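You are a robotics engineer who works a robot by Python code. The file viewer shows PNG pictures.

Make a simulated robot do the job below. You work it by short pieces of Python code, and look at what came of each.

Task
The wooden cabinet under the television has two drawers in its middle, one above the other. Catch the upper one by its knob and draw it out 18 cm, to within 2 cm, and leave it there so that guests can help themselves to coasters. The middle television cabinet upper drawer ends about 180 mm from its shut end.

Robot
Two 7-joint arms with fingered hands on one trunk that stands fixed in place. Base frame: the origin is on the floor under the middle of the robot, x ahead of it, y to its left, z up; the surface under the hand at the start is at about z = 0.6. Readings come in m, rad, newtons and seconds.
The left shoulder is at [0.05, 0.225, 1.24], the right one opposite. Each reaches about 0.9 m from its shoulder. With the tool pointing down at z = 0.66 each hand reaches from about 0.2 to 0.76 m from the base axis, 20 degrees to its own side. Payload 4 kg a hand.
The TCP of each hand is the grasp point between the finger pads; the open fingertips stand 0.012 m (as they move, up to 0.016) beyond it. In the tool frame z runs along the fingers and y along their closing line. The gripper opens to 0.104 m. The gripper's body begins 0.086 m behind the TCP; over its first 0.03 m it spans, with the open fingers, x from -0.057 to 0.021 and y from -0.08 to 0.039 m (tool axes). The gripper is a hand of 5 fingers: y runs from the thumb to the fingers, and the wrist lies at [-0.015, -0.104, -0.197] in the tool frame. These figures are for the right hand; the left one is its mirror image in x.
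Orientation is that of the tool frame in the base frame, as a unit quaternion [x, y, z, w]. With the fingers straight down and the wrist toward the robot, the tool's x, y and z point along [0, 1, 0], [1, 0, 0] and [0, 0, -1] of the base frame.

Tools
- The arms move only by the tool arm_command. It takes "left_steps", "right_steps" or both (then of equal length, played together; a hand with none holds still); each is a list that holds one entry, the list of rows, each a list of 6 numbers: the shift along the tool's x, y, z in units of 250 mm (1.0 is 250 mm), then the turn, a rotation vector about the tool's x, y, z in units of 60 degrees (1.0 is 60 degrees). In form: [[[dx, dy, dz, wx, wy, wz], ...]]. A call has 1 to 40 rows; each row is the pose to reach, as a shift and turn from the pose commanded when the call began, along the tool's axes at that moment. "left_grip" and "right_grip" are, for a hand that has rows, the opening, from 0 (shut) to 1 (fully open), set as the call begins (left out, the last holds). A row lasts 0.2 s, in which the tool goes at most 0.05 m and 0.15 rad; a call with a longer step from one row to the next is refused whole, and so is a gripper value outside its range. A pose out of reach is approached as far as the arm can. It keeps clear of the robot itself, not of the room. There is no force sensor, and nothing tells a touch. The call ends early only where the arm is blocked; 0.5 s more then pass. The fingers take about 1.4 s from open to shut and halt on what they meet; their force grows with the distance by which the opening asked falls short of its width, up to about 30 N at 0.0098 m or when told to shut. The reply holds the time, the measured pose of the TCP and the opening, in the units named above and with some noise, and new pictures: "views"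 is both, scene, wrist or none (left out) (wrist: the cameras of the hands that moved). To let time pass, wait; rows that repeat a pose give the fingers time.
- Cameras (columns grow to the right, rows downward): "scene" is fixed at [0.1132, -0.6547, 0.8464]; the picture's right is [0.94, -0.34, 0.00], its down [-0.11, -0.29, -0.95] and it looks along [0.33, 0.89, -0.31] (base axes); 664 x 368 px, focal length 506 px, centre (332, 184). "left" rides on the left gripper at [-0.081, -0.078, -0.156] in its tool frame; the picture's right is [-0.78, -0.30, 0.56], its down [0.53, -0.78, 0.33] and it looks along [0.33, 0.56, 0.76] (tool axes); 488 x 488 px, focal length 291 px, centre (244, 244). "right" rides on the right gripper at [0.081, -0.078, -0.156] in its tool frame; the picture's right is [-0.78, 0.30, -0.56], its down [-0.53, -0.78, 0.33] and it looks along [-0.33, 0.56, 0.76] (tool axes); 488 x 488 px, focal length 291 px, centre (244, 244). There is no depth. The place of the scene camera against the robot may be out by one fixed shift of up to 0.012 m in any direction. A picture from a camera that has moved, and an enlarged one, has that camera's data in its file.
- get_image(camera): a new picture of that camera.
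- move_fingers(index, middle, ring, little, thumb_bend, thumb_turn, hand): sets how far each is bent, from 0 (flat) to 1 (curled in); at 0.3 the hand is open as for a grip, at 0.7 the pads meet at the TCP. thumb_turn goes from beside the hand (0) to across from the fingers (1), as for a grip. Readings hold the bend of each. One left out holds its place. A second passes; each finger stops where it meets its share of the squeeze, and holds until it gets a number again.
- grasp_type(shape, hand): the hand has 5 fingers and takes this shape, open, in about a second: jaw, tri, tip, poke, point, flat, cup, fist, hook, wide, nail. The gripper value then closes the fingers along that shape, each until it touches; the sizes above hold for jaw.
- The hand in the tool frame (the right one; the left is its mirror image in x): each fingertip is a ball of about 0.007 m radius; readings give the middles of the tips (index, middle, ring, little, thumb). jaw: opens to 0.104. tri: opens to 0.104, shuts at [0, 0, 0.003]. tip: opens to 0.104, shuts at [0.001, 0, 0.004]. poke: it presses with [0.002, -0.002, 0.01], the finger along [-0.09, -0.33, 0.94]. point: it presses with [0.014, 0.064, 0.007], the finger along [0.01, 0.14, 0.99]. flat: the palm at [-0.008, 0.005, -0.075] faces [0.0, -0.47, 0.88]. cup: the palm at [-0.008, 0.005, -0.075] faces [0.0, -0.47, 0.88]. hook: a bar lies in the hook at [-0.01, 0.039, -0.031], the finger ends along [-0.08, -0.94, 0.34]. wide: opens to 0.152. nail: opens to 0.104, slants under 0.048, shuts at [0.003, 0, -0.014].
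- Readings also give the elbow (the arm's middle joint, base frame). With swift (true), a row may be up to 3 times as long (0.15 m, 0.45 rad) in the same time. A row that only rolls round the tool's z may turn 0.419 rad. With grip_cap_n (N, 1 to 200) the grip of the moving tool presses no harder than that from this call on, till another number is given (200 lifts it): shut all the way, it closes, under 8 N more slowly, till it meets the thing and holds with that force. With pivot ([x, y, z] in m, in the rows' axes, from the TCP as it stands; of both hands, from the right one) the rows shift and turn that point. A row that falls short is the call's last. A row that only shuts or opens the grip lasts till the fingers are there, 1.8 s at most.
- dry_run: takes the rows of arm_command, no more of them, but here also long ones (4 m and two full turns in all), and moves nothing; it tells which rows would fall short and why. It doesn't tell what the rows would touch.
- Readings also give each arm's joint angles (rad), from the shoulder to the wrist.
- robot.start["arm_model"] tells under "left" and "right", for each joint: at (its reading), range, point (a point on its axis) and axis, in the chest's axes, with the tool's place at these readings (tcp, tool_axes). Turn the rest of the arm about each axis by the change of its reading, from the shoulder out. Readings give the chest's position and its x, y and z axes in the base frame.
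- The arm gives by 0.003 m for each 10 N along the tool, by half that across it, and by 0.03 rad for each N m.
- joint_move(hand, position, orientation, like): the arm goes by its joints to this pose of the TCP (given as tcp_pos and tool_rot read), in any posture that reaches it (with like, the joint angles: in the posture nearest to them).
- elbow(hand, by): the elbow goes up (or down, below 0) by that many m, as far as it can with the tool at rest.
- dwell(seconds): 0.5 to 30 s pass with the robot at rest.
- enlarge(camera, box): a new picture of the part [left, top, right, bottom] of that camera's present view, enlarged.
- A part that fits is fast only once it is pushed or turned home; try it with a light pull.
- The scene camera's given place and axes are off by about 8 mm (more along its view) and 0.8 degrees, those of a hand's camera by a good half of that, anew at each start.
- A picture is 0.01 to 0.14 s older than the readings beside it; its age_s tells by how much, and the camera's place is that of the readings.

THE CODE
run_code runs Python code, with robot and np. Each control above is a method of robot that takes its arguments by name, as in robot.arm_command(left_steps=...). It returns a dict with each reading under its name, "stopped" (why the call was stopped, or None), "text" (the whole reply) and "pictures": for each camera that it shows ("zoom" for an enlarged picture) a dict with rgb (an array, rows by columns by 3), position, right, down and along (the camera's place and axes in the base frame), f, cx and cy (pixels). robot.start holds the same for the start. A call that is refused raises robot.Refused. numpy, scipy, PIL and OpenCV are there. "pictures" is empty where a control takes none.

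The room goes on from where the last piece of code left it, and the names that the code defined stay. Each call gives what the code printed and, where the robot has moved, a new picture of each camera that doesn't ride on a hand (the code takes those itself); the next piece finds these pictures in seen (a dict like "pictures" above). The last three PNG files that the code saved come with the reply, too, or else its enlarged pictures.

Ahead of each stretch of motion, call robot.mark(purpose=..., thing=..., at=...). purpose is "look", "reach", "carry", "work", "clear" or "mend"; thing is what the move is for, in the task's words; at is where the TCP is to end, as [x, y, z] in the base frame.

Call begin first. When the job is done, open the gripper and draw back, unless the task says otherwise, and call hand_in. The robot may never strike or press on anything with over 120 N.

Request:
begin()

```text
The code runs in /workdir/runs/start0.
time: 0.0
left_tcp_pos: [0.4742, 0.2509, 0.6728]
left_tool_rot: [0.707, 0.707, 0.0, 0.0]
left_opening: 0.1035
left_shape: jaw
left_bend: [0.3, 0.3, 0.3, 0.3, 0.3, 0.97]
left_fingertips: [[-0.0055, 0.0582, 0.0025], [0.0107, 0.0585, 0.0043], [0.028, 0.0601, -0.0001], [0.0437, 0.0563, -0.0188], [-0.0006, -0.0595, 0.002]]
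left_joint angles: [-0.059, 0.346, -0.23, 1.653, 0.133, -0.892, 0.318]
left_elbow: [0.0495, 0.3377, 0.913]
right_tcp_pos: [0.5136, -0.2129, 0.6918]
right_tool_rot: [0.707, 0.707, 0.0, -0.001]
right_opening: 0.1037
right_shape: jaw
right_bend: [0.3, 0.3, 0.3, 0.3, 0.3, 0.97]
right_fingertips: [[0.0061, 0.0581, 0.0032], [-0.0112, 0.0592, 0.0044], [-0.0282, 0.0594, 0.0], [-0.0429, 0.0578, -0.019], [0.0005, -0.0587, 0.002]]
right_joint angles: [0.269, 0.6, -0.763, 1.604, 0.157, -0.923, 0.831]
right_elbow: [0.1428, -0.4137, 0.9574]
chest position: [-0.0007, -0.0001, 1.2401]
chest axes: [[1.0, 0.0, 0.0], [0.0, 1.0, 0.0], [0.0, 0.0, 1.0]]
at 0 s; pictures: scene
```

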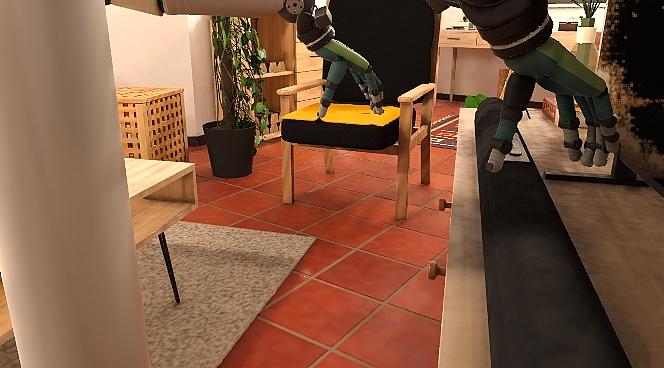

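```python
from PIL import Image
import json
print(robot.start.keys())
print(robot.start["arm_model"])
P={}
for c in ["scene","left","right"]:
    r=robot.get_image(camera=c)
    p=r["pictures"][c]; P[c]=p
    print(c,{k:v for k,v in p.items() if k!="rgb"})
    Image.fromarray(p["rgb"]).resize((p["rgb"].shape[1]*2,p["rgb"].shape[0]*2),Image.LANCZOS).save(f"{c}0.png")
```

```text
dict_keys(['stopped', 'text', 'time', 'left_tcp_pos', 'left_tool_rot', 'left_opening', 'left_shape', 'left_bend', 'left_fingertips', 'left_joint angles', 'left_elbow', 'right_tcp_pos', 'right_tool_rot', 'right_opening', 'right_shape', 'right_bend', 'right_fingertips', 'right_joint angles', 'right_elbow', 'chest position', 'chest axes', 'pictures', 'arm_model'])
{'left': {'at': [-0.05934, 0.34592, -0.23108, 1.65352, 0.13265, -0.89099, 0.3173], 'range': [[-1.15192, 2.96706], [-0.40143, 2.56563], [-2.56563, 2.56563], [0.03491, 2.51327], [-2.86234, 2.86234], [-2.00713, 2.00713], [-3.00197, 3.00197]], 'point': [[0.05, 0.155, 0.0], [0.05, 0.225, 0.0], [0.0441, 0.2606, -0.0986], [0.0498, 0.3394, -0.3314], [0.1525, 0.3202, -0.3564], [0.3699, 0.2657, -0.3692], [0.403, 0.2657, -0.4131]], 'axis': [[0.0, -1.0, 0.0], [0.9982, 0.0, -0.0594], [0.0558, -0.3391, 0.9391], [-0.2482, -0.9157, -0.316], [-0.9684, 0.2428, 0.0573], [-0.2493, -0.95, -0.1879], [-0.6019, 0.0, 0.7986]], 'slides': [False, False, False, False, False, False, False], 'tcp': [0.4743, 0.2507, -0.5665], 'tool_axes': [[0.0, 1.0, 0.0], [1.0, 0.0, 0.0001], [0.0001, 0.0, -1.0]]}, 'right': {'at': [0.26896, 0.60039, -0.76358, 1.60413, 0.15725, -0.92345, 0.83095], 'range': [[-1.15192, 2.96706], [-0.40143, 2.56563], [-2.56563, 2.56563], [0.03491, 2.51327], [-2.86234, 2.86234], [-2.00713, 2.00713], [-3.00197, 3.00197]], 'point': [[0.05, -0.155, 0.0], [0.05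, -0.225, 0.0], [0.073, -0.2843, -0.0835], [0.1427, -0.4113, -0.2821], [0.2313, -0.36, -0.3148], [0.4092, -0.2278, -0.3503], [0.4423, -0.2278, -0.3942]], 'axis': [[0.0, -1.0, 0.0], [-0.9641, 0.0, -0.2657], [0.2193, -0.5649, -0.7955], [0.5582, -0.5961, 0.5772], [0.7925, 0.5891, -0.158], [0.5898, -0.6742, 0.4445], [0.6018, -0.0001, -0.7986]], 'slides': [False, False, False, False, False, False, False], 'tcp': [0.5136, -0.2128, -0.5475], 'tool_axes': [[0.0, 1.0, 0.0], [1.0, 0.0, 0.0], [0.0, 0.0, -1.0]]}}
scene {'position': array([ 0.1132, -0.6547,  0.8464]), 'right': array([ 0.9389, -0.3442,  0.    ]), 'down': array([-0.1067, -0.2911, -0.9507]), 'along': array([ 0.3272,  0.8926, -0.3101]), 'f': 505.5, 'cx': 332.0, 'cy': 184.0, 'age_s': 0.019}
left {'position': array([0.3968, 0.1684, 0.8284]), 'right': array([-0.2971, -0.7761, -0.5562]), 'down': array([-0.7764,  0.5355, -0.3325]), 'along': array([ 0.556 ,  0.333 , -0.7616]), 'f': 291.1, 'cx': 244.0, 'cy': 244.0, 'age_s': 0.036}
right {'position': array([ 0.436 , -0.1313,  0.8482]), 'right': array([ 0.2963, -0.7758,  0.5571]), 'down': array([-0.7769, -0.535 , -0.3319]), 'along': array([ 0.5555, -0.3345, -0.7612]), 'f': 291.1, 'cx': 244.0, 'cy': 244.0, 'age_s': 0.039}
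at 0 s; pictures: scene0.png, left0.png, right0.png
```

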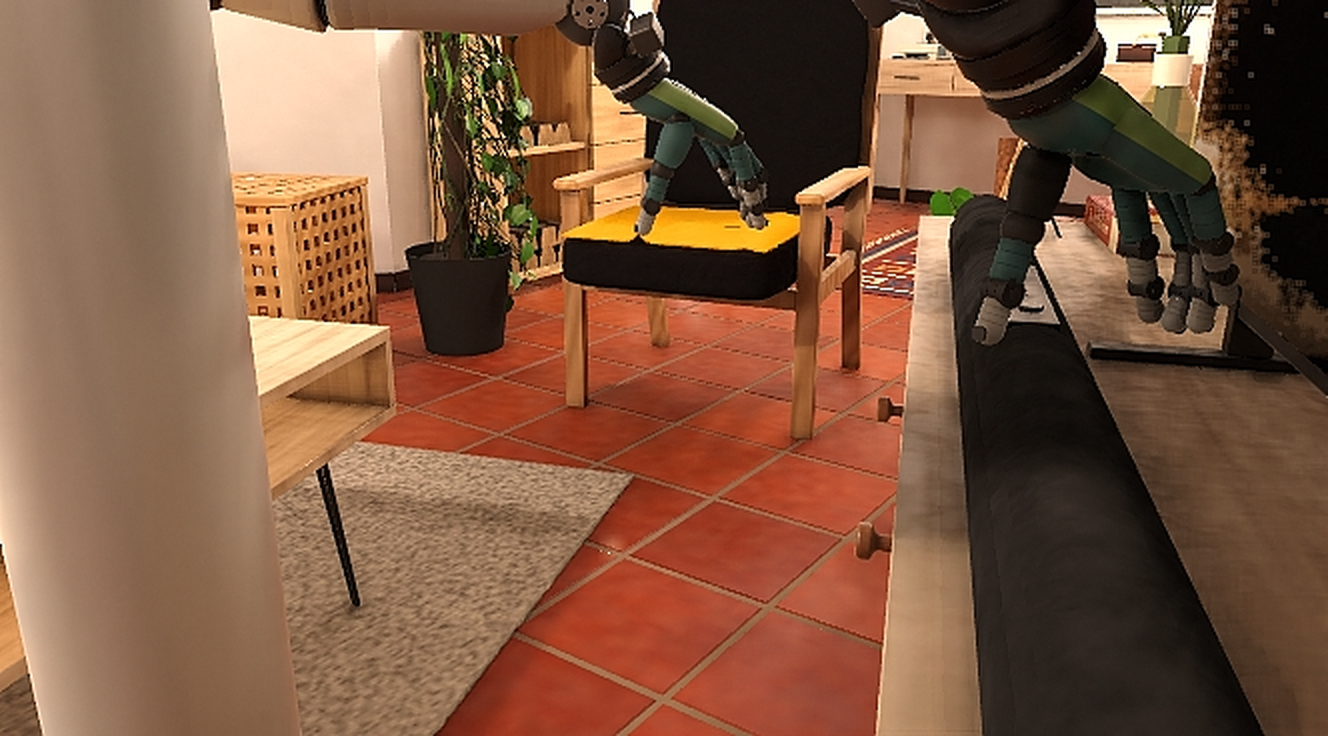

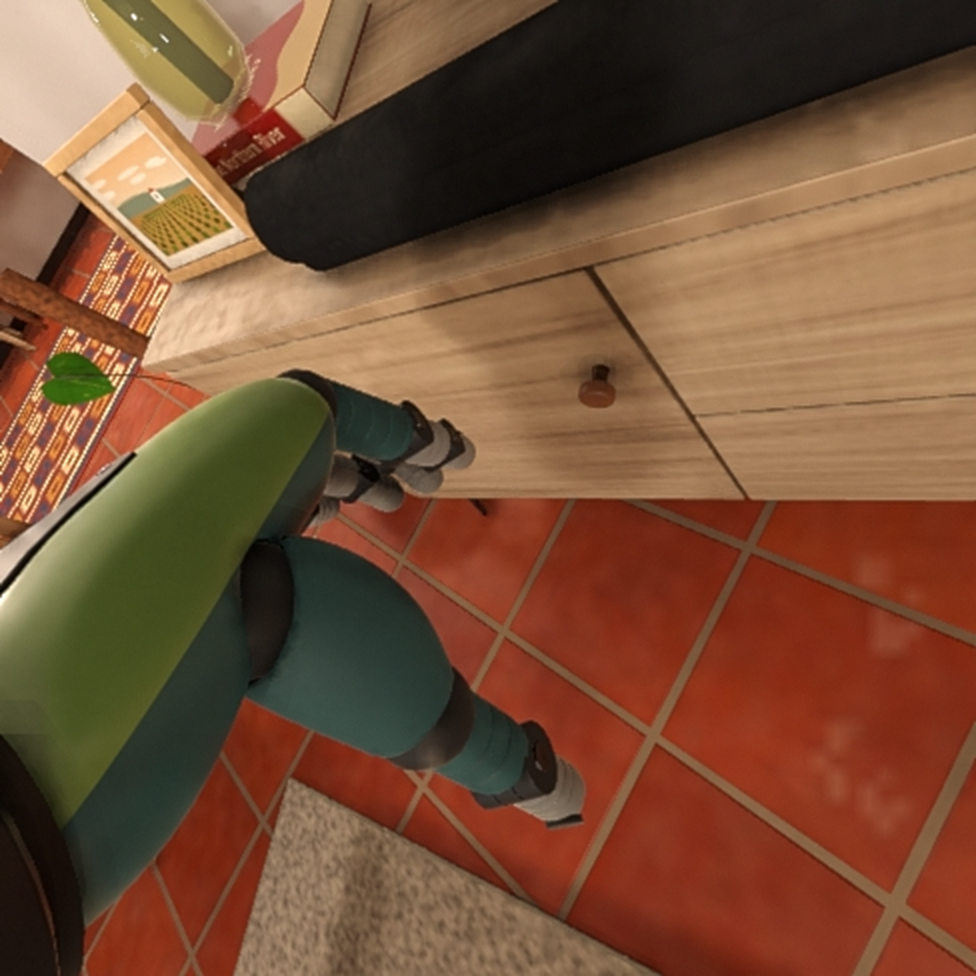

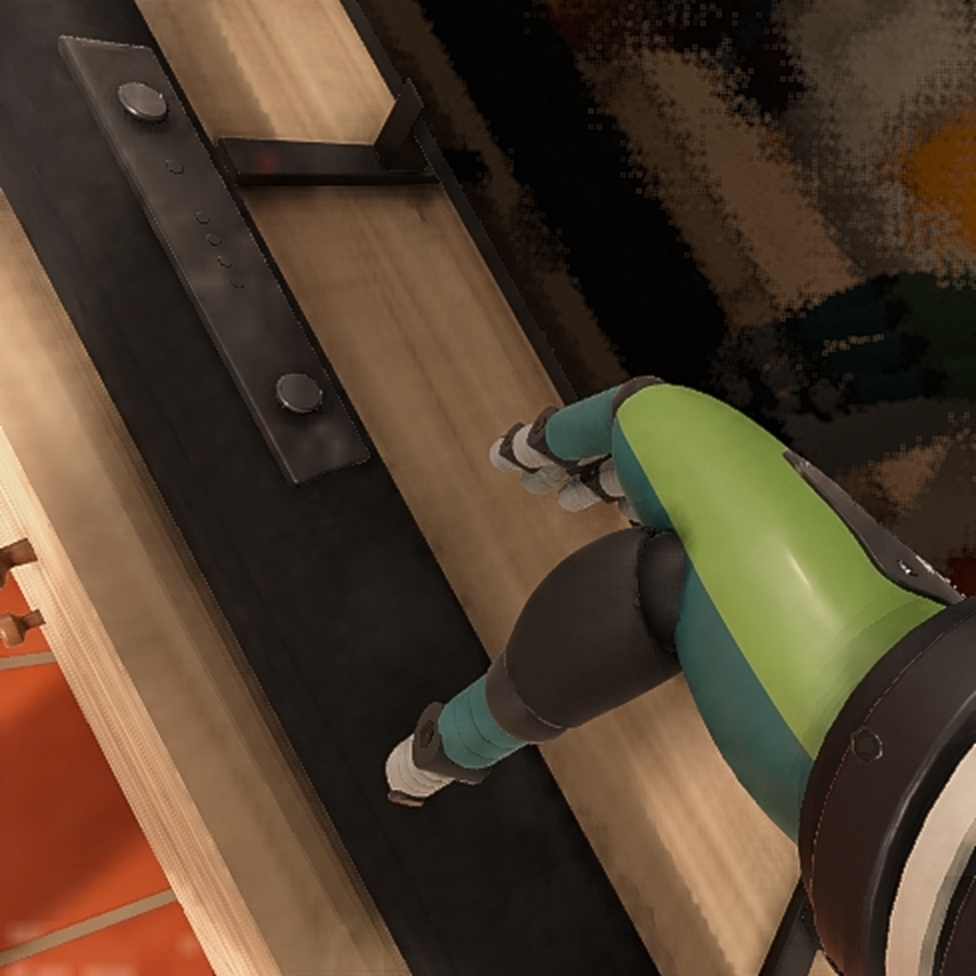

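```python
def ray(p,u,v):
    d=p["along"]+p["right"]*(u-p["cx"])/p["f"]+p["down"]*(v-p["cy"])/p["f"]
    return np.array(p["position"]),d/np.linalg.norm(d)
def onz(p,u,v,z):
    o,d=ray(p,u,v); return o+d*(z-o[2])/d[2]
def proj(p,X):
    v=np.array(X)-p["position"]; z=v@p["along"]
    return np.array([p["cx"]+p["f"]*(v@p["right"])/z,p["cy"]+p["f"]*(v@p["down"])/z])
def tri(rs):
    A=np.zeros((3,3));b=np.zeros(3)
    for o,d in rs:
        M=np.eye(3)-np.outer(d,d);A+=M;b+=M@o
    X=np.linalg.solve(A,b)
    return X,[np.linalg.norm(np.cross(X-o,d)) for o,d in rs]
for z in (0.5,0.55,0.6):
    print(z,[onz(P["scene"],*uv,z).round(3) for uv in [(438,367),(449,240),(460,108)]],[onz(P["left"],*uv,z).round(3) for uv in [(487,69),(72,183)]],[onz(P["right"],*uv,z).round(3) for uv in [(0,200),(150,487)]])
Z={}
for n,c,b in [("s","scene",[410,180,490,300]),("r","right",[0,240,100,340]),("l","left",[250,120,400,270])]:
    r=robot.enlarge(camera=c,box=b); Z[n]=r["pictures"]["zoom"]; print({k:v for k,v in Z[n].items() if k!="rgb"},Z[n]["rgb"].shape)
```

```text
0.5 [array([ 0.37 , -0.276,  0.5  ]), array([ 0.557, -0.004,  0.5  ]), array([1.317, 1.105, 0.5  ])] [array([ 0.645, -0.035,  0.5  ]), array([1.205, 0.783, 0.5  ])] [array([ 0.561, -0.014,  0.5  ]), array([ 0.382, -0.283,  0.5  ])]
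0.55 [array([ 0.333, -0.331,  0.55 ]), array([ 0.493, -0.098,  0.55 ]), array([1.143, 0.851, 0.55 ])] [array([ 0.607, -0.004,  0.55 ]), array([1.082, 0.689, 0.55 ])] [array([ 0.543, -0.031,  0.55 ]), array([ 0.39 , -0.261,  0.55 ])]
0.6 [array([ 0.296, -0.385,  0.6  ]), array([ 0.429, -0.192,  0.6  ]), array([0.97 , 0.597, 0.6  ])] [array([0.569, 0.027, 0.6  ]), array([0.959, 0.596, 0.6  ])] [array([ 0.525, -0.048,  0.6  ]), array([ 0.398, -0.239,  0.6  ])]
{'position': array([ 0.1132, -0.6547,  0.8464]), 'right': array([ 0.9389, -0.3442,  0.    ]), 'down': array([-0.1067, -0.2911, -0.9507]), 'along': array([ 0.3272,  0.8926, -0.3101]), 'f': 1550.3, 'cx': -29.9, 'cy': 12.3, 'age_s': 0.019} (368, 664, 3)
{'position': array([ 0.436 , -0.1313,  0.8482]), 'right': array([ 0.2963, -0.7758,  0.5571]), 'down': array([-0.7769, -0.535 , -0.3319]), 'along': array([ 0.5555, -0.3345, -0.7612]), 'f': 1420.7, 'cx': 1190.7, 'cy': 19.5, 'age_s': 0.039} (488, 488, 3)
{'position': array([0.3968, 0.1684, 0.8284]), 'right': array([-0.2971, -0.7761, -0.5562]), 'down': array([-0.7764,  0.5355, -0.3325]), 'along': array([ 0.556 ,  0.333 , -0.7616]), 'f': 947.1, 'cx': -19.5, 'cy': 403.4, 'age_s': 0.036} (488, 488, 3)
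at 0 s; pictures: 005_zoom.png, 006_zoom.png, 007_zoom.png
```

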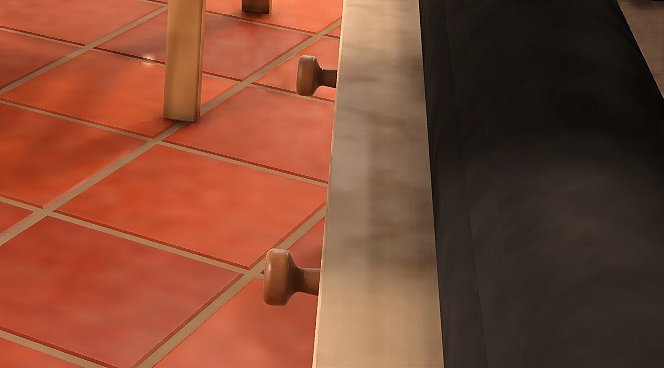

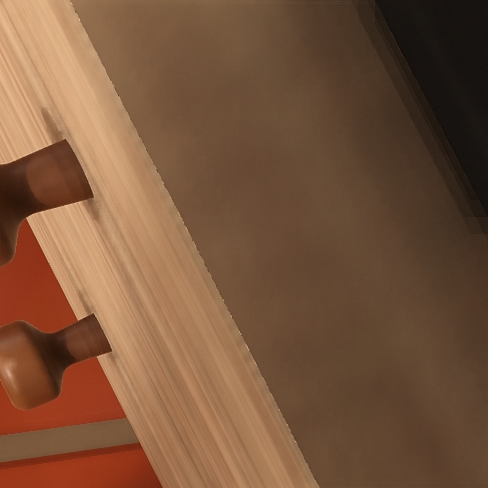

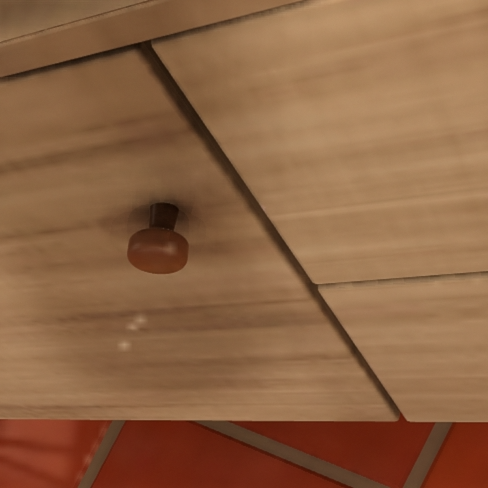

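```python
print("door knob",tri([ray(Z["s"],309,76),ray(Z["l"],158,249)]))
print("upper stem base",tri([ray(Z["s"],322,282),ray(Z["r"],80,168)]))
print("upper neck",tri([ray(Z["s"],300,280),ray(Z["r"],25,192)]))
# edge line of top
def plane(p,a,b):
    o,d1=ray(p,*a);_,d2=ray(p,*b);n=np.cross(d1,d2);n/=np.linalg.norm(n);return n,n@o
pl=[plane(P["scene"],(438.5,367),(460,108)),plane(Z["r"],(72,0),(318,487)),plane(P["left"],(487,68.5),(72,183))]
for i,j in [(0,1),(0,2),(1,2)]:
    d=np.cross(pl[i][0],pl[j][0]);d/=np.linalg.norm(d)
    X=np.linalg.solve(np.array([pl[i][0],pl[j][0],[0,1,0]]),[pl[i][1],pl[j][1],-0.1])
    print(i,j,d,np.degrees(np.arctan2(d[1],d[0])),X)
for n,_ in pl:
    d=np.cross(n,[0,0,1]);print(np.degrees(np.arctan2(d[1],d[0])))
```

```text
door knob (array([0.67837831, 0.21213561, 0.46908883]), [np.float64(0.003326891373806451), np.float64(0.0033268913738063845)])
upper stem base (array([ 0.51042698, -0.0684495 ,  0.48214326]), [np.float64(0.002675901612700349), np.float64(0.002675901612700267)])
upper neck (array([ 0.50131058, -0.06361908,  0.48255128]), [np.float64(0.0022970505053681325), np.float64(0.0022970505053681468)])
0 1 [ 0.56509841  0.82490096 -0.01421946] 55.5869062873057 [ 0.49177018 -0.1         0.55255947]
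0 2 [-5.65201515e-01 -8.24952559e-01  7.23266486e-04] -124.41629633887918 [ 0.49197115 -0.1         0.59259359]
1 2 [5.63963313e-01 8.25799442e-01 8.14098343e-04] 55.66965416863069 [ 0.48658298 -0.1         0.59715115]
-124.41646795070362
55.66517362723631
-124.37586018648952
at 0 s; pictures: none, as the robot has not moved
```

```python
a=np.radians(55.6); U=np.array([np.cos(a),np.sin(a),0]); N=np.array([-np.sin(a),np.cos(a),0]); ZZ=np.array([0,0,1.])
def onp(p,u,v,c,n=None):
    n=N if n is None else n
    o,d=ray(p,u,v); return o+d*(c-n@o)/(n@d)
def loc(X): return np.array([U@X,N@X,X[2]]).round(4)
for c in (-0.455,-0.46,-0.465):
    print(c,[loc(onp(Z["l"],*uv,c)) for uv in [(150,43),(317,286),(402,420),(165,212)]], loc(onp(P["left"],487,68.5,c)),loc(onp(P["left"],487,197,c)))
K0=np.array([0.5104,-0.0684,0.4821]); print(loc(K0))
for uv in [(262,277),(295,280),(320,282),(279,249),(279,306),(310,268),(310,294)]:
    print(uv,loc(onp(Z["s"],*uv,U@K0,U)))
for uv in [(66,140),(94,196),(25,165),(25,220),(94,314),(111,351)]:
    print(uv,loc(onp(Z["r"],*uv,0.482,ZZ)),loc(onp(Z["r"],*uv,U@K0,U)))
for uv in [(127,250),(189,250)]:
    print(uv,loc(onp(Z["l"],*uv,-0.44)))
print(loc(np.array(robot.start["left_tcp_pos"])),loc(np.array(robot.start["right_tcp_pos"])),loc(P["scene"]["position"]))
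for uv in [(196,165),(196,203),(165,232),(178,303),(124,158),(318,238)]:
    print(uv,[onz(P["scene"],*uv,z).round(3) for z in (0,0.3,0.4,0.45)])
```

```text
-0.455 [array([ 0.5117, -0.455 ,  0.582 ]), array([ 0.5102, -0.455 ,  0.3802]), array([ 0.5132, -0.455 ,  0.1638]), array([ 0.5555, -0.455 ,  0.47  ])] [ 0.3436 -0.455   0.6001] [ 0.3302 -0.455   0.3815]
-0.46 [array([ 0.515 , -0.46  ,  0.5765]), array([ 0.5135, -0.46  ,  0.3702]), array([ 0.5166, -0.46  ,  0.1488]), array([ 0.5598, -0.46  ,  0.462 ])] [ 0.3432 -0.46    0.595 ] [ 0.3295 -0.46    0.3715]
-0.465 [array([ 0.5184, -0.465 ,  0.571 ]), array([ 0.5168, -0.465 ,  0.3601]), array([ 0.52  , -0.465 ,  0.1339]), array([ 0.5641, -0.465 ,  0.4539])] [ 0.3427 -0.465   0.5899] [ 0.3287 -0.465   0.3615]
[ 0.2319 -0.4598  0.4821]
(262, 277) [ 0.2319 -0.4333  0.4813]
(295, 280) [ 0.2319 -0.4494  0.4818]
(320, 282) [ 0.2319 -0.4615  0.4823]
(279, 249) [ 0.2319 -0.4407  0.4977]
(279, 306) [ 0.2319 -0.4426  0.4664]
(310, 268) [ 0.2319 -0.4562  0.4893]
(310, 294) [ 0.2319 -0.4572  0.475 ]
(66, 140) [ 0.2384 -0.4572  0.482 ] [ 0.2319 -0.4557  0.5057]
(94, 196) [ 0.2252 -0.4572  0.482 ] [ 0.2319 -0.459   0.4536]
(25, 165) [ 0.2361 -0.4493  0.482 ] [ 0.2319 -0.4486  0.4976]
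(25, 220) [ 0.2252 -0.4453  0.482 ] [ 0.2319 -0.4462  0.454 ]
(94, 314) [ 0.202  -0.4485  0.482 ] [ 0.2319 -0.4553  0.3108]
(111, 351) [ 0.1936 -0.4483  0.482 ] [ 0.2319 -0.4581  0.2297]
(127, 250) [ 0.5755 -0.44    0.4646]
(189, 250) [ 0.5461 -0.44    0.4583]
[ 0.4749 -0.2495  0.6728] [ 0.1145 -0.5441  0.6918] [-0.4762 -0.4633  0.8464]
(196, 165) [array([0.356, 2.418, 0.   ]), array([0.27 , 1.329, 0.3  ]), array([0.241, 0.966, 0.4  ]), array([0.227, 0.785, 0.45 ])]
(196, 203) [array([0.286, 1.73 , 0.   ]), array([0.225, 0.885, 0.3  ]), array([0.204, 0.603, 0.4  ]), array([0.194, 0.462, 0.45 ])]
(165, 232) [array([0.128, 1.414, 0.   ]), array([0.123, 0.681, 0.3  ]), array([0.121, 0.436, 0.4  ]), array([0.12 , 0.314, 0.45 ])]
(178, 303) [array([0.139, 0.818, 0.   ]), array([0.13 , 0.296, 0.3  ]), array([0.127, 0.122, 0.4  ]), array([0.125, 0.035, 0.45 ])]
(124, 158) [array([-0.061,  2.745,  0.   ]), array([1.00e-03, 1.54e+00, 3.00e-01]), array([0.022, 1.138, 0.4  ]), array([0.032, 0.938, 0.45 ])]
(318, 238) [array([0.709, 1.136, 0.   ]), array([0.498, 0.501, 0.3  ]), array([0.427, 0.29 , 0.4  ]), array([0.392, 0.184, 0.45 ])]
at 0 s; pictures: none, as the robot has not moved
```

```python
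from scipy.spatial.transform import Rotation as R
from PIL import ImageDraw
S=robot.start
def tips(r,h):
    Rm=R.from_quat(r[h+"_tool_rot"]).as_matrix()
    return np.array(r[h+"_tcp_pos"])+np.array(r[h+"_fingertips"])@Rm.T
def show(p,pts,name,s=2,rad=0.007):
    im=Image.fromarray(p["rgb"]);im=im.resize((im.width*s,im.height*s),Image.LANCZOS);d=ImageDraw.Draw(im)
    for X in pts:
        u,v=proj(p,X)*s; rr=max(2,rad*p["f"]*s/((np.array(X)-p["position"])@p["along"]))
        d.ellipse([u-rr,v-rr,u+rr,v+rr],outline=(0,255,255))
    im.save(name)
Z["hr"]=robot.enlarge(camera="scene",box=[440,20,664,180])["pictures"]["zoom"]
Z["hl"]=robot.enlarge(camera="scene",box=[280,20,420,130])["pictures"]["zoom"]
Z["rr"]=robot.enlarge(camera="right",box=[160,170,420,430])["pictures"]["zoom"]
show(Z["hr"],tips(S,"right"),"a.png");show(Z["hl"],tips(S,"left"),"b.png");show(Z["rr"],tips(S,"right"),"c.png")
```

```text
at 0 s; pictures: a.png, b.png, c.png
```

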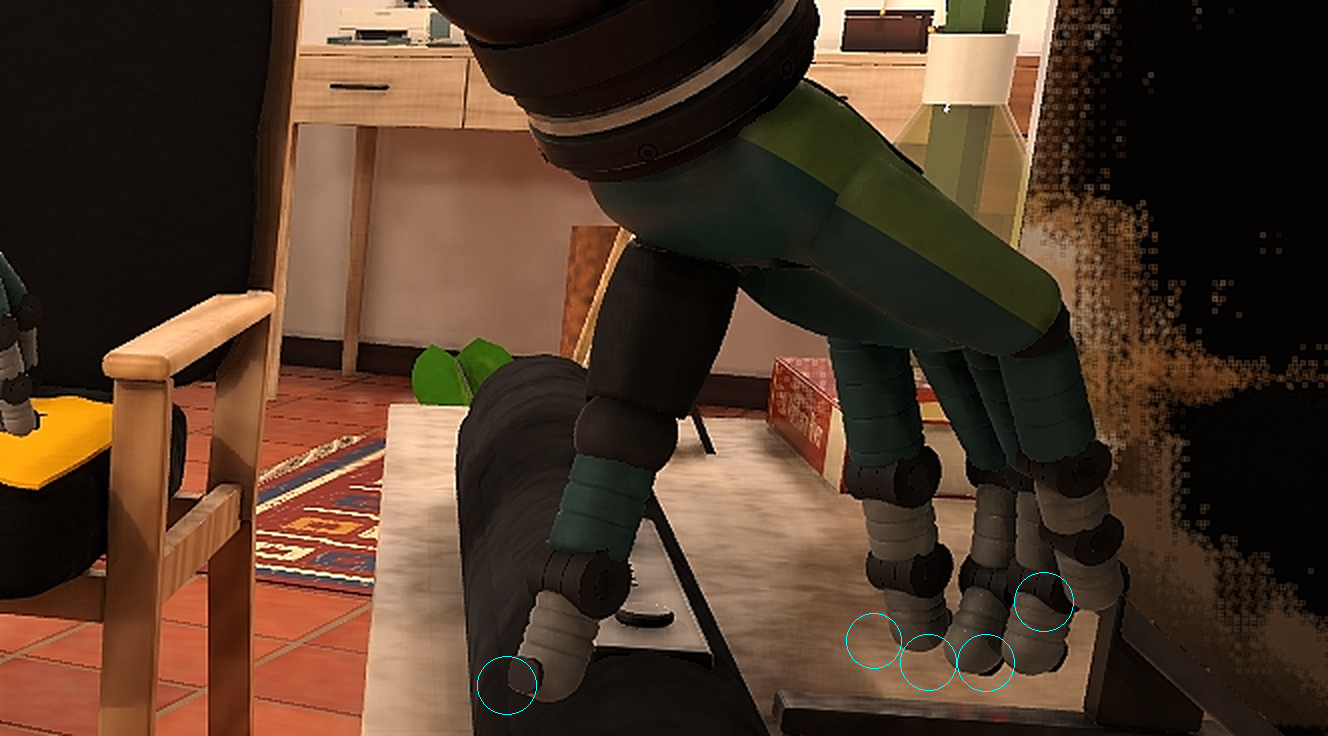

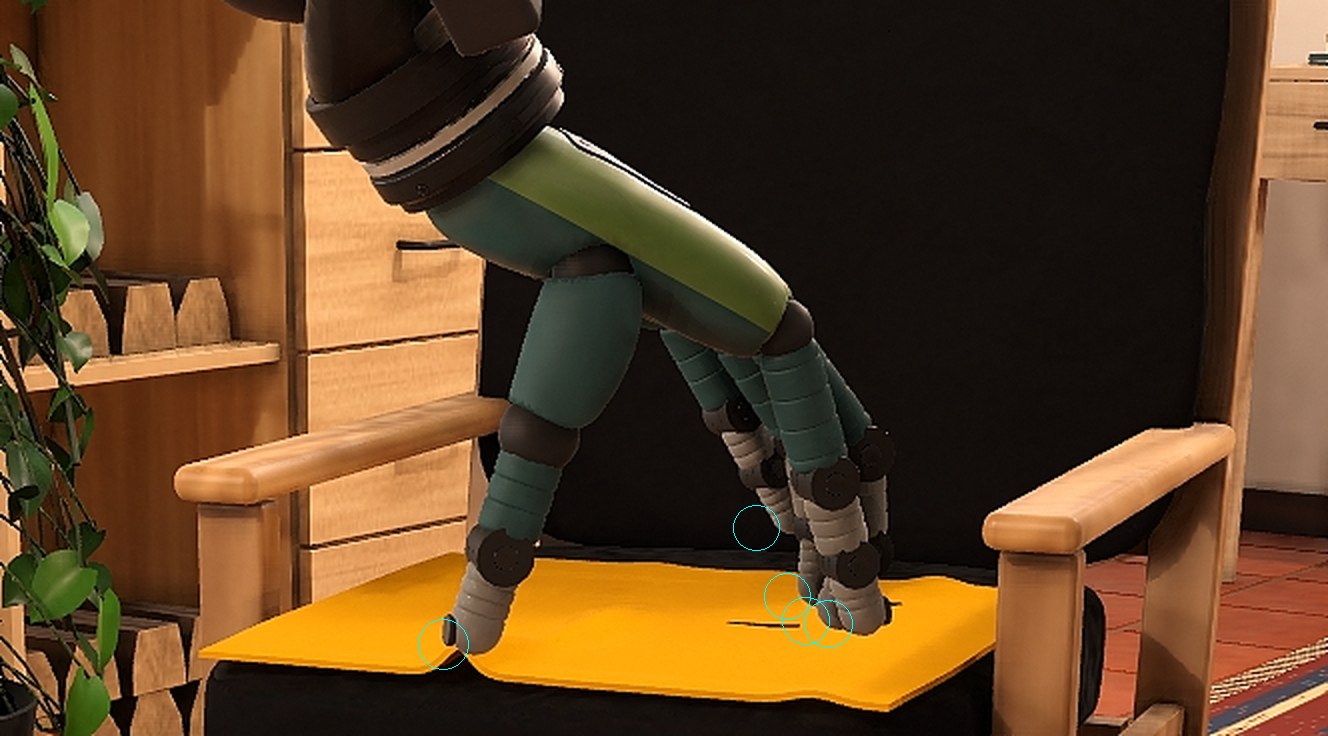

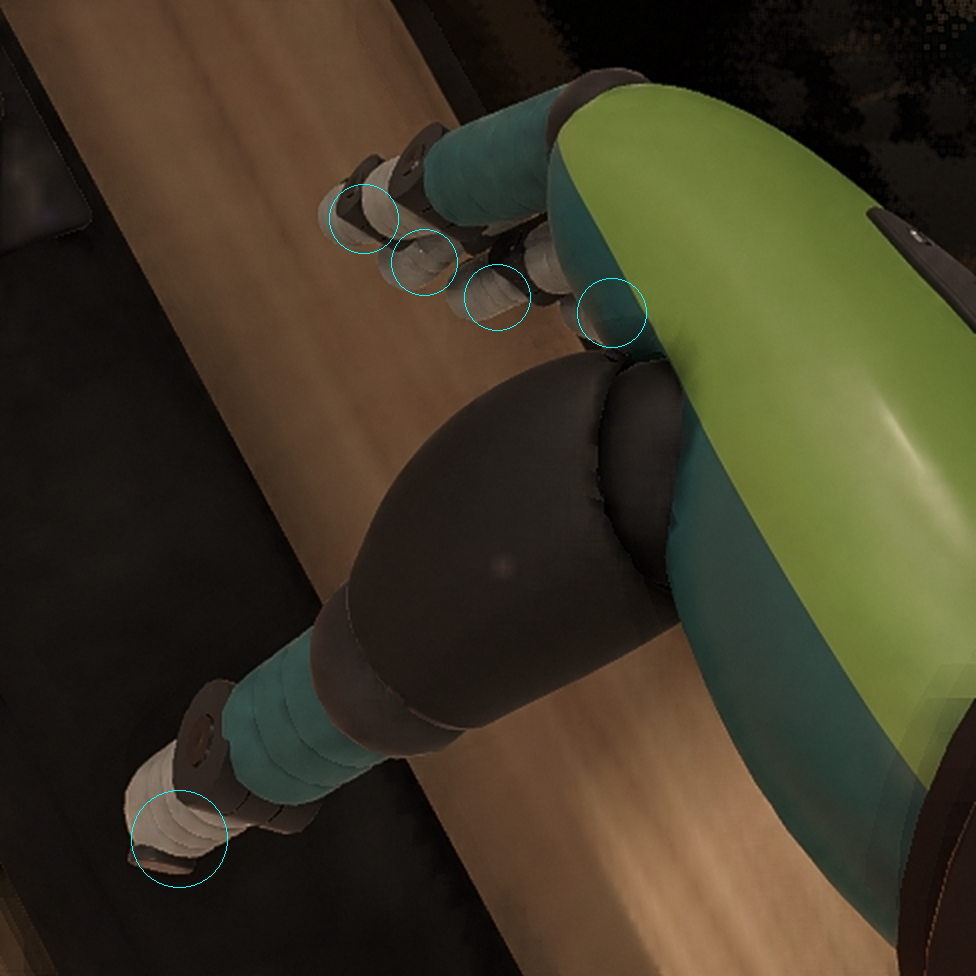

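```python
robot.mark(purpose="reach",thing="knob of the upper drawer",at=[0.494,-0.057,0.48])
r=robot.grasp_type(shape="tri",hand="right")
print(r["text"])
Z["hr2"]=robot.enlarge(camera="scene",box=[440,20,664,180])["pictures"]["zoom"]
Z["rr2"]=robot.enlarge(camera="right",box=[160,170,420,430])["pictures"]["zoom"]
show(Z["hr2"],tips(r,"right"),"a.png");show(Z["rr2"],tips(r,"right"),"c.png")
r_tri=r
```

```text
time: 0.9
left_tcp_pos: [0.4742, 0.2509, 0.6729]
left_tool_rot: [0.707, 0.707, 0.0, 0.0]
left_opening: 0.1035
left_shape: jaw
left_bend: [0.3, 0.3, 0.3, 0.3, 0.3, 0.97]
left_fingertips: [[-0.0055, 0.0582, 0.0025], [0.0107, 0.0585, 0.0043], [0.028, 0.0601, -0.0001], [0.0437, 0.0563, -0.0188], [-0.0006, -0.0595, 0.002]]
left_joint angles: [-0.059, 0.346, -0.23, 1.653, 0.133, -0.892, 0.318]
left_elbow: [0.0495, 0.3377, 0.913]
right_tcp_pos: [0.5136, -0.213, 0.6918]
right_tool_rot: [0.707, 0.707, 0.0, -0.001]
right_opening: 0.1021
right_shape: tri
right_bend: [0.31, 0.3, 0.92, 0.92, 0.3, 0.97]
right_fingertips: [[0.0086, 0.0581, 0.0029], [-0.009, 0.0591, 0.0039], [-0.0247, -0.0075, -0.0501], [-0.036, -0.0092, -0.0554], [0.0005, -0.0587, 0.002]]
right_joint angles: [0.269, 0.6, -0.763, 1.604, 0.157, -0.923, 0.831]
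right_elbow: [0.1428, -0.4137, 0.9574]
chest position: [-0.0007, -0.0001, 1.2401]
chest axes: [[1.0, 0.0, 0.0], [0.0, 1.0, 0.0], [0.0, 0.0, 1.0]]
at 1 s; pictures: scene, a.png, c.png
```

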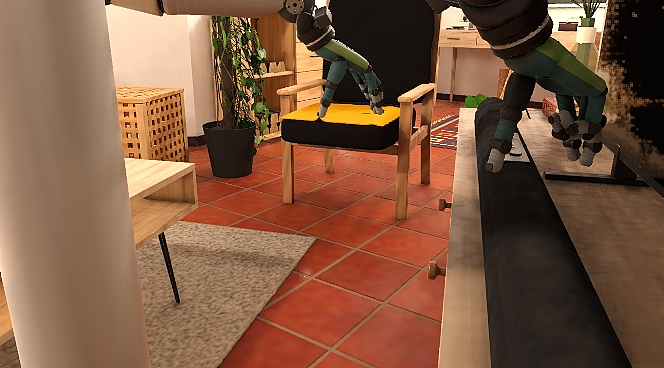

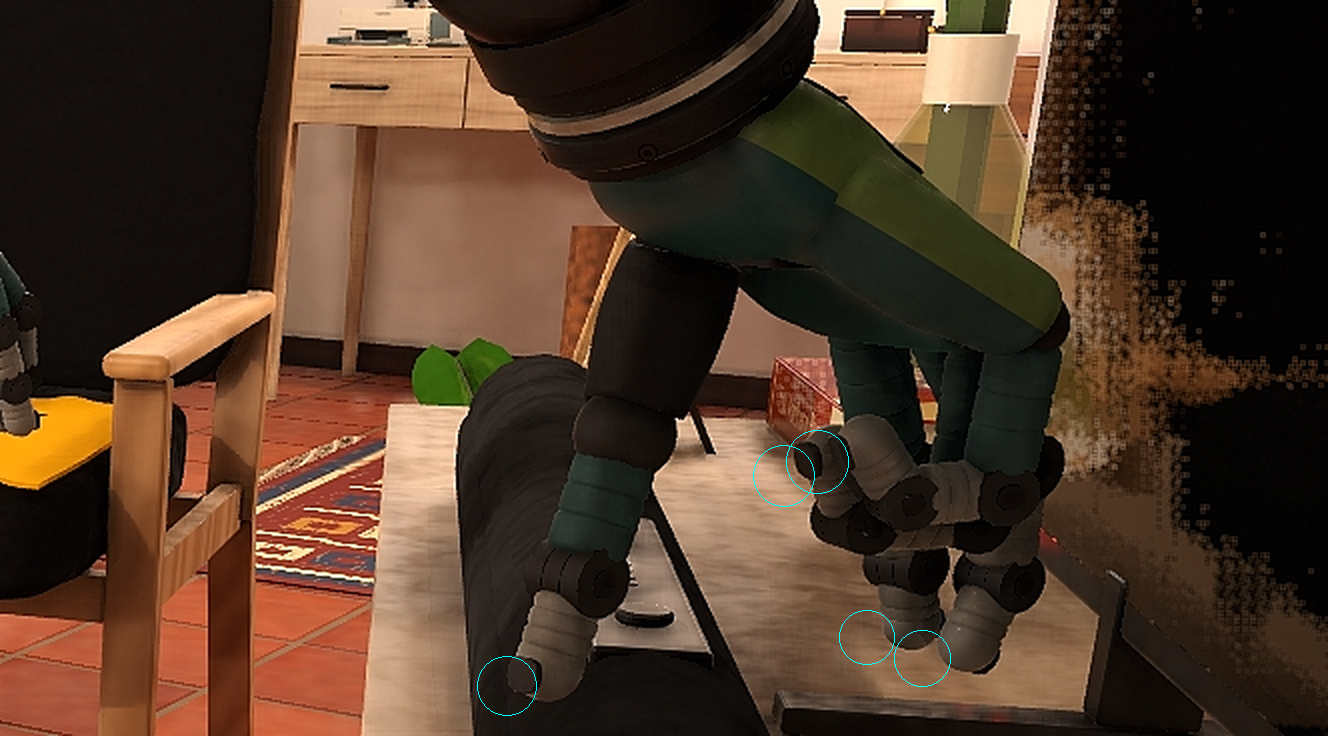

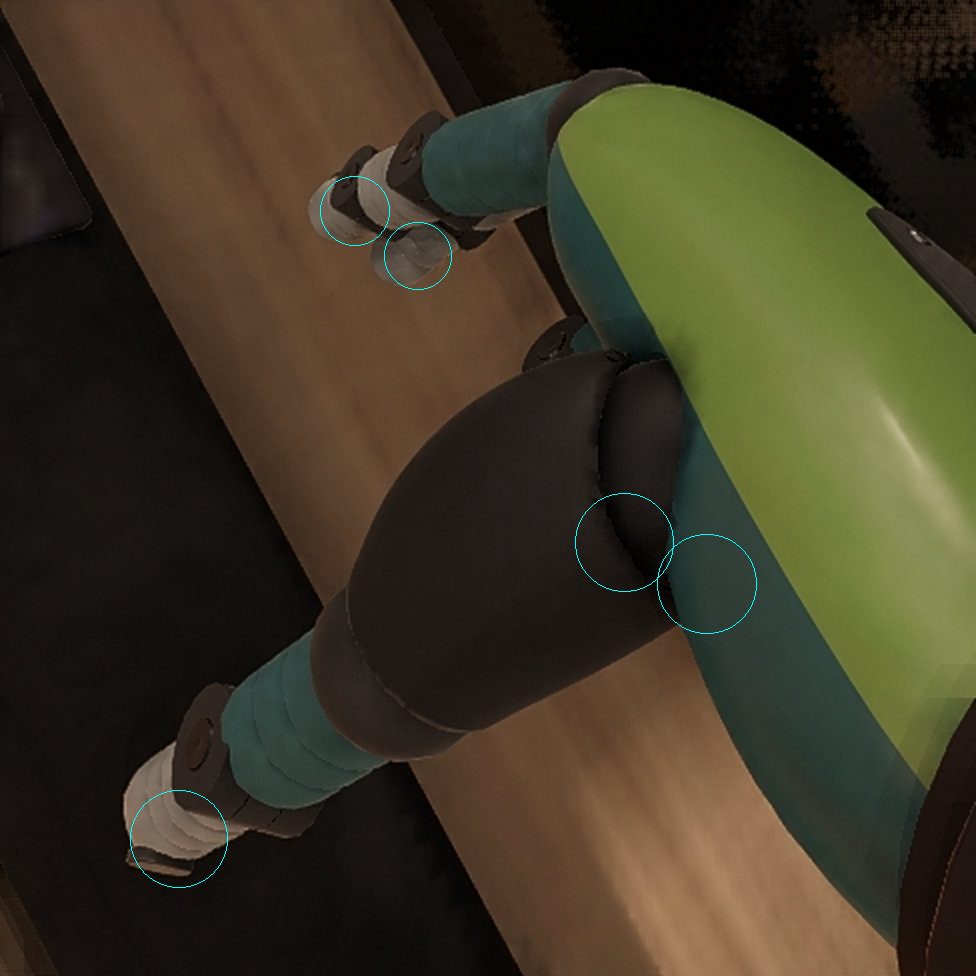

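```python
from scipy.optimize import least_squares
def pose(r,h="right"): return np.array(r[h+"_tcp_pos"]),R.from_quat(r[h+"_tool_rot"]).as_matrix()
def corr(p,c,Rt=np.eye(3)):
    q=dict(p); dR=R.from_rotvec(Rt@c[3:]).as_matrix()
    q["position"]=np.array(p["position"])+Rt@c[:3]
    for k in("right","down","along"): q[k]=dR@p[k]
    return q
RtR=pose(S,"right")[1];RtL=pose(S,"left")[1]
tR=tips(S,"right");tL=tips(S,"left");tT=tips(r_tri,"right")
def L(u,n,z,a): return np.array([u*np.cos(a)-n*np.sin(a),u*np.sin(a)+n*np.cos(a),z])
def lineres(p,uv,X,d):
    a=proj(p,X);b=proj(p,X+0.05*d);t=(b-a)/np.linalg.norm(b-a);w=np.array(uv)-a
    return (t[0]*w[1]-t[1]*w[0])/p["f"]
extra=[]
def res(x):
    cs,cl,cr=x[0:6],x[6:12],x[12:18]
    a,nf,ne,zt,uk,zk,ud,zd,ug=x[18:27]
    s=lambda p:corr(p,cs); l=lambda p:corr(p,cl,RtL); rr=lambda p,Rt=RtR:corr(p,cr,Rt)
    o=[cs[:3]/0.009,cs[3:]/0.009,cl[:3]/0.003,cl[3:]/0.005,cr[:3]/0.003,cr[3:]/0.005,[(nf-ne)/0.002]]
    def pt(p,uv,X,sig):
        dep=(X-p["position"])@p["along"]; o.append((proj(p,X)-np.array(uv))/p["f"]*dep/sig)
    for uv,X in [((553,672),tR[4]),((915,622),tR[0]),((975,646),tR[1]),((1035,646),tR[2]),((1092,585),tR[3])]: pt(s(Z["hr"]),np.array(uv)/2,X,0.0015)
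    for uv,X in [((478,630),tL[4]),((860,610),tL[0])]: pt(s(Z["hl"]),np.array(uv)/2,X,0.0015)
    for uv,X in [((352,213),tR[0]),((413,260),tR[1]),((482,290),tR[2]),((172,812),tR[4])]: pt(rr(Z["rr"]),np.array(uv)/2,X,0.0015)
    for uv,X in [((452,448),tL[0]),((552,790),tL[4])]: pt(l(P["left"]),np.array(uv)/2,X,0.002)
    Uu=L(1,0,0,a)
    E=L(0.2,ne,zt,a)
    o.append([lineres(s(Z["s"]),uv,E,Uu)/0.001 for uv in[(313,367),(343,0)]])
    o.append([lineres(s(P["scene"]),uv,E,Uu)/0.002 for uv in[(438.5,367),(460,108)]])
    o.append([lineres(rr(Z["r"]),uv,E,Uu)/0.002 for uv in[(72,0),(318,487)]])
    o.append([lineres(l(P["left"]),uv,E,Uu)/0.003 for uv in[(487,68.5),(72,183)]])
    o.append([lineres(l(Z["l"]),uv,L(ug,nf,0.4,a),ZZ)/0.002 for uv in[(147,43),(315,286),(402,420)]])
    pt(s(Z["s"]),(279,277.5),L(uk,nf+0.020,zk,a),0.001)
    pt(rr(Z["r"]),(80,168),L(uk,nf,zk,a),0.0015)
    pt(s(Z["s"]),(309,76),L(ud,nf+0.020,zd,a),0.001)
    pt(l(Z["l"]),(158,250),L(ud,nf+0.020,zd,a),0.001)
    for f in extra: f(o,pt,s,l,rr,x)
    return np.concatenate([np.ravel(k) for k in o])
x0=np.r_[np.zeros(18),np.radians(55.6),-0.46,-0.46,0.595,0.232,0.48,0.56,0.465,0.514]
sol=least_squares(res,x0,x_scale=0.01);x=sol.x
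np.set_printoptions(suppress=True,precision=4,linewidth=150)
cov=np.linalg.inv(sol.jac.T@sol.jac)
print(x[:18].reshape(3,6));print(np.degrees(x[18]),x[19:]);print(np.sqrt(np.diag(cov))[18:]);print(sol.fun.round(1))
print("knob head",L(x[22],x[19]+0.02,x[23],x[18]))
p0,R0=pose(r_tri)
zc=corr(Z["hr2"],x[:6])
for nm,uv,xt in [("lPIP",(1008,497),-0.046),("lDIP",(912,503),-0.043),("lMCP",(1030,325),-0.05),("rDIP",(868,527),-0.028),("rPIP",(985,522),-0.03),("mPIP",(1040,470),-0.01),("mDIP",(1015,585),-0.012)]:
    X=onp(zc,uv[0]/2,uv[1]/2,R0[:,0]@p0+xt,R0[:,0]);print(nm,R0.T@(X-p0))
```

```text
[[-0.0033  0.0062 -0.0071  0.0014 -0.0017  0.0039]
 [ 0.0001 -0.0012  0.0016  0.0016 -0.0001 -0.0015]
 [ 0.0006 -0.0044 -0.0059  0.0021 -0.0001 -0.0012]]
55.77926466366789 [-0.4541 -0.4544  0.5988  0.2303  0.4788  0.5532  0.4693  0.5098]
[0.0034 0.0014 0.0011 0.0023 0.0032 0.0023 0.0032 0.0022 0.0029]
[-0.4  0.7 -0.8  0.2 -0.2  0.4  0.  -0.4  0.5  0.3 -0.  -0.3  0.2 -1.5 -2.   0.4 -0.  -0.2  0.2 -1.  -0.6  0.2  0.6 -0.4  0.2 -0.5  0.1 -0.  -0.1
 -0.8 -0.2  0.1 -0.1  0.6  0.2  0.4 -0.5  0.6  0.2  0.4 -0.6  0.2  0.9  0.1 -0.4 -0.3 -0.9  0.2 -0.1  0.4  0.2 -0.2  0.  -0.4  1.1 -0.6  0.4  0.
  0.2 -0.1 -0.4 -0.1  0.   0.2]
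knob head [ 0.4885 -0.0537  0.4788]
lPIP [-0.046   0.0243 -0.0425]
lDIP [-0.043  -0.0001 -0.0422]
lMCP [-0.05    0.018  -0.0814]
rDIP [-0.028   0.0035 -0.0334]
rPIP [-0.03    0.0361 -0.0326]
mPIP [-0.01    0.0727 -0.0389]
mDIP [-0.012   0.0687 -0.0108]
at 1 s; pictures: none, as the robot has not moved
```

```python
a=x[18];U=L(1,0,0,a);N=L(0,1,0,a);nf=x[19]
K=L(x[22],nf+0.02,x[23]-0.002,a)
M=S["arm_model"]["right"]
def fk(q):
    Rm=np.eye(3);t=np.zeros(3);pts=[]
    for i in range(7):
        p=np.array(M["point"][i]);Ri=R.from_rotvec(np.array(M["axis"][i])*(q[i]-M["at"][i])).as_matrix()
        pts.append(Rm@p+t+[0,0,1.24])
        t=Rm@(p-Ri@p)+t;Rm=Rm@Ri
    return Rm@np.array(M["tcp"])+t+[0,0,1.24],Rm@np.array(M["tool_axes"]).T,pts
q0=np.array(M["at"]);p_,R_,pts=fk(q0);W=R_.T@(pts[5]-p_);print(W,R_.T@(pts[6]-p_))
sh=np.array([0.05,-0.225,1.24])
print(max(np.linalg.norm(fk(np.r_[q0[:3],q4,q0[4:]])[2][5]-sh) for q4 in np.linspace(0.035,0.5,50)))
def ori(th,yaw,phi):
    B=np.c_[N,U,-ZZ]
    return R.from_rotvec(ZZ*np.radians(yaw)).as_matrix()@R.from_rotvec(-N*np.radians(phi)).as_matrix()@R.from_rotvec(U*np.radians(-th)).as_matrix()@B
HP={"lPIP":([-0.046,0.024,-0.0425],0.009),"lDIP":([-0.043,0,-0.042],0.008),"lMCP":([-0.049,0.018,-0.081],0.01),"rPIP":([-0.03,0.036,-0.033],0.009),"rDIP":([-0.028,0.0035,-0.033],0.008),"mid":([-0.009,0.018,0.007],0.007),"th":([0,-0.036,0.006],0.007),"fl":([-0.015,-0.04,-0.135],0.045)}
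print(list(HP))
for th in (35,40,45,50):
  for yaw in (0,8,15):
    for phi in (-8,0,8):
        Rm=ori(th,yaw,phi);T=K-0.006*Rm[:,2]
        print(th,yaw,phi,round(np.linalg.norm(T+Rm@W-sh),4),np.array([(N@(T+Rm@np.array(p))-nf-r_)*1000 for p,r_ in HP.values()]).round(0),loc(Rm[:,2]))
```

```text
[-0.015  -0.1044 -0.1972] [-0.015  -0.0713 -0.1533]
0.6812184560053648
['lPIP', 'lDIP', 'lMCP', 'rPIP', 'rDIP', 'mid', 'th', 'fl']
35 0 -8 0.673 [ 1.  4. 20.  9. 11.  5. 13. 44.] [-0.114  -0.5736 -0.8112]
35 0 0 0.6729 [ 1.  4. 20.  9. 11.  5. 13. 44.] [-0.     -0.5736 -0.8192]
35 0 8 0.6778 [ 1.  4. 20.  9. 11.  5. 13. 44.] [ 0.114  -0.5736 -0.8112]
35 8 -8 0.6698 [ 6.  6. 24. 15. 13.  8.  8. 40.] [-0.0331 -0.5839 -0.8112]
35 8 0 0.6712 [ 5.  4. 22. 14. 12.  8.  8. 37.] [ 0.0798 -0.568  -0.8192]
35 8 8 0.6776 [ 3.  3. 20. 13. 11.  8.  8. 35.] [ 0.1927 -0.5521 -0.8112]
35 15 -8 0.6684 [10.  7. 28. 20. 14. 10.  4. 35.] [ 0.0383 -0.5835 -0.8112]
35 15 0 0.6714 [ 8.  5. 24. 18. 12. 10.  4. 31.] [ 0.1485 -0.554  -0.8192]
35 15 8 0.6792 [ 5.  2. 20. 16. 11. 10.  4. 27.] [ 0.2586 -0.5245 -0.8112]
40 0 -8 0.6772 [ 7. 10. 28. 13. 16.  5. 13. 54.] [-0.1066 -0.6428 -0.7586]
40 0 0 0.678 [ 7. 10. 28. 13. 16.  5. 13. 54.] [-0.     -0.6428 -0.766 ]
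40 0 8 0.6836 [ 7. 10. 28. 13. 16.  5. 13. 54.] [ 0.1066 -0.6428 -0.7586]
40 8 -8 0.673 [12. 11. 33. 19. 17.  8.  8. 50.] [-0.0161 -0.6514 -0.7586]
40 8 0 0.6753 [10. 10. 31. 18. 16.  8.  8. 48.] [ 0.0895 -0.6365 -0.766 ]
40 8 8 0.6822 [ 9.  9. 29. 17. 15.  8.  8. 46.] [ 0.195  -0.6217 -0.7586]
40 15 -8 0.6709 [16. 12. 36. 24. 18. 11.  4. 45.] [ 0.0634 -0.6485 -0.7586]
40 15 0 0.6746 [13. 10. 32. 22. 16. 10.  4. 41.] [ 0.1664 -0.6209 -0.766 ]
40 15 8 0.6828 [11.  8. 29. 20. 15. 10.  4. 37.] [ 0.2693 -0.5933 -0.7586]
45 0 -8 0.6831 [13. 16. 37. 17. 20.  6. 13. 64.] [-0.0984 -0.7071 -0.7002]
45 0 0 0.6849 [13. 16. 37. 17. 20.  6. 13. 64.] [ 0.     -0.7071 -0.7071]
45 0 8 0.6911 [13. 16. 37. 17. 20.  6. 13. 64.] [ 0.0984 -0.7071 -0.7002]
45 8 -8 0.678 [17. 17. 41. 23. 21.  9.  8. 60.] [ 0.001  -0.7139 -0.7002]
45 8 0 0.6811 [16. 16. 39. 22. 20.  9.  8. 58.] [ 0.0984 -0.7002 -0.7071]
45 8 8 0.6886 [15. 14. 37. 21. 19.  8.  8. 56.] [ 0.1959 -0.6865 -0.7002]
45 15 -8 0.6751 [21. 18. 44. 28. 22. 11.  4. 55.] [ 0.088  -0.7085 -0.7002]
45 15 0 0.6796 [19. 15. 41. 26. 20. 11.  4. 51.] [ 0.183  -0.683  -0.7071]
45 15 8 0.6884 [16. 13. 37. 25. 19. 11.  4. 47.] [ 0.2781 -0.6575 -0.7002]
50 0 -8 0.6906 [19. 21. 45. 22. 24.  6. 13. 73.] [-0.0895 -0.766  -0.6365]
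50 0 0 0.6934 [19. 21. 45. 22. 24.  6. 13. 73.] [-0.     -0.766  -0.6428]
50 0 8 0.7004 [19. 21. 45. 22. 24.  6. 13. 73.] [ 0.0895 -0.766  -0.6365]
50 8 -8 0.6846 [23. 22. 49. 27. 25.  9.  8. 69.] [ 0.018  -0.771  -0.6365]
50 8 0 0.6887 [22. 21. 47. 26. 24.  9.  8. 67.] [ 0.1066 -0.7586 -0.6428]
50 8 8 0.6968 [21. 20. 45. 26. 23.  9.  8. 65.] [ 0.1952 -0.7461 -0.6365]
50 15 -8 0.6811 [27. 23. 52. 32. 26. 12.  4. 63.] [ 0.1119 -0.7631 -0.6365]
50 15 0 0.6865 [25. 21. 49. 31. 24. 11.  4. 60.] [ 0.1983 -0.7399 -0.6428]
50 15 8 0.6957 [22. 19. 45. 29. 23. 11.  4. 56.] [ 0.2847 -0.7168 -0.6365]
at 1 s; pictures: none, as the robot has not moved
```

```python
from scipy.spatial.transform import Slerp
print("panel corner",tri([ray(corr(P["right"],x[12:18],RtR),369/2,458/2),ray(corr(Z["hr"],x[:6]),715/2,665/2)]))
Xp=tri([ray(corr(P["right"],x[12:18],RtR),369/2,458/2),ray(corr(Z["hr"],x[:6]),715/2,665/2)])[0];print(loc(Xp))
Rg=ori(38,6,-6)
cmd=[np.array(S["right_tcp_pos"]),pose(S)[1]]
def rows(path):
    p0,R0=cmd
    return [[*map(float,R0.T@(p-p0)/0.25),*map(float,R.from_matrix(R0.T@Rm).as_rotvec()/np.radians(60))] for p,Rm in path]
def go(path,**k):
    r=robot.arm_command(right_steps=[rows(path)],**k)
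    cmd[0],cmd[1]=path[-1]
    return r
pre=K-0.055*Rg[:,2]
B=[cmd[0],L(0.13,-0.44,0.735,a),L(0.215,-0.325,0.66,a),pre]
sl=Slerp([0,1],R.from_matrix([cmd[1],Rg]))
n=16;path=[]
for i in range(1,n+1):
    t=i/n;s=0.5*t+0.5*(3*t*t-2*t**3)
    p=(1-s)**3*B[0]+3*s*(1-s)**2*B[1]+3*s*s*(1-s)*B[2]+s**3*B[3]
    path.append((p,sl(min(1,s/0.9)).as_matrix()))
pts=[np.array(v[0]) for v in HP.values()]+[np.array(v) for v in([0.009,0.06,0.005],[-0.009,0.06,0.005],[0,-0.06,0.003],[-0.01,0.073,-0.039])]
def dbox(X,nmax,zmax):
    return np.hypot(max(0,N@X-nmax),max(0,X[2]-zmax))
prev=cmd
for p,Rm in path:
    print(loc(p),round(np.linalg.norm(p-prev[0]),3),round(R.from_matrix(prev[1].T@Rm).magnitude(),3),round(min(dbox(p+Rm@k,nf,0.6) for k in pts),3),round(min(dbox(p+Rm@k,-0.49,0.665) for k in pts),3),round(np.linalg.norm(p+Rm@W-sh),3));prev=(p,Rm)
G=K-0.006*Rg[:,2]
full=path+[(G,Rg)]+[(G+N*d,Rg) for d in(0.045,0.09,0.135,0.18)]
print(robot.dry_run(right_steps=[rows(full)])["text"])
```

```text
panel corner (array([ 0.5479, -0.1632,  0.6684]), [np.float64(0.0009010998177698548), np.float64(0.0009010998177697186)])
[ 0.1732 -0.5448  0.6684]
[ 0.115  -0.5328  0.6961] 0.013 0.053 0.089 0.024 0.493
[ 0.1185 -0.518   0.7002] 0.016 0.067 0.093 0.028 0.482
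[ 0.1236 -0.5005  0.7031] 0.018 0.08 0.096 0.033 0.472
[ 0.1305 -0.4812  0.7039] 0.021 0.09 0.097 0.034 0.464
[ 0.1392 -0.4608  0.7019] 0.022 0.098 0.095 0.033 0.46
[ 0.1493 -0.4406  0.6964] 0.023 0.105 0.092 0.033 0.46
[ 0.1606 -0.4216  0.6873] 0.024 0.109 0.083 0.04 0.465
[ 0.1724 -0.4049  0.6746] 0.024 0.111 0.076 0.055 0.476
[ 0.1842 -0.3915  0.6585] 0.024 0.111 0.069 0.073 0.491
[ 0.1954 -0.382   0.6397] 0.024 0.109 0.065 0.087 0.51
[ 0.2055 -0.3769  0.6188] 0.024 0.105 0.064 0.095 0.531
[ 0.214  -0.3761  0.5968] 0.024 0.098 0.066 0.099 0.554
[ 0.2208 -0.3791  0.5747] 0.023 0.09 0.065 0.101 0.576
[ 0.2258 -0.385   0.5538] 0.022 0.057 0.06 0.096 0.598
[ 0.2292 -0.3924  0.5351] 0.02 0.0 0.052 0.088 0.617
[ 0.2313 -0.3999  0.5199] 0.017 0.0 0.045 0.081 0.632
every row is in reach
right fingertips at the last pose, as now bent (base frame): [[0.359, 0.102, 0.467], [0.373, 0.097, 0.478], [0.327, 0.054, 0.537], [0.33, 0.05, 0.548], [0.31, -0.003, 0.486]]
at 1 s; pictures: scene
```

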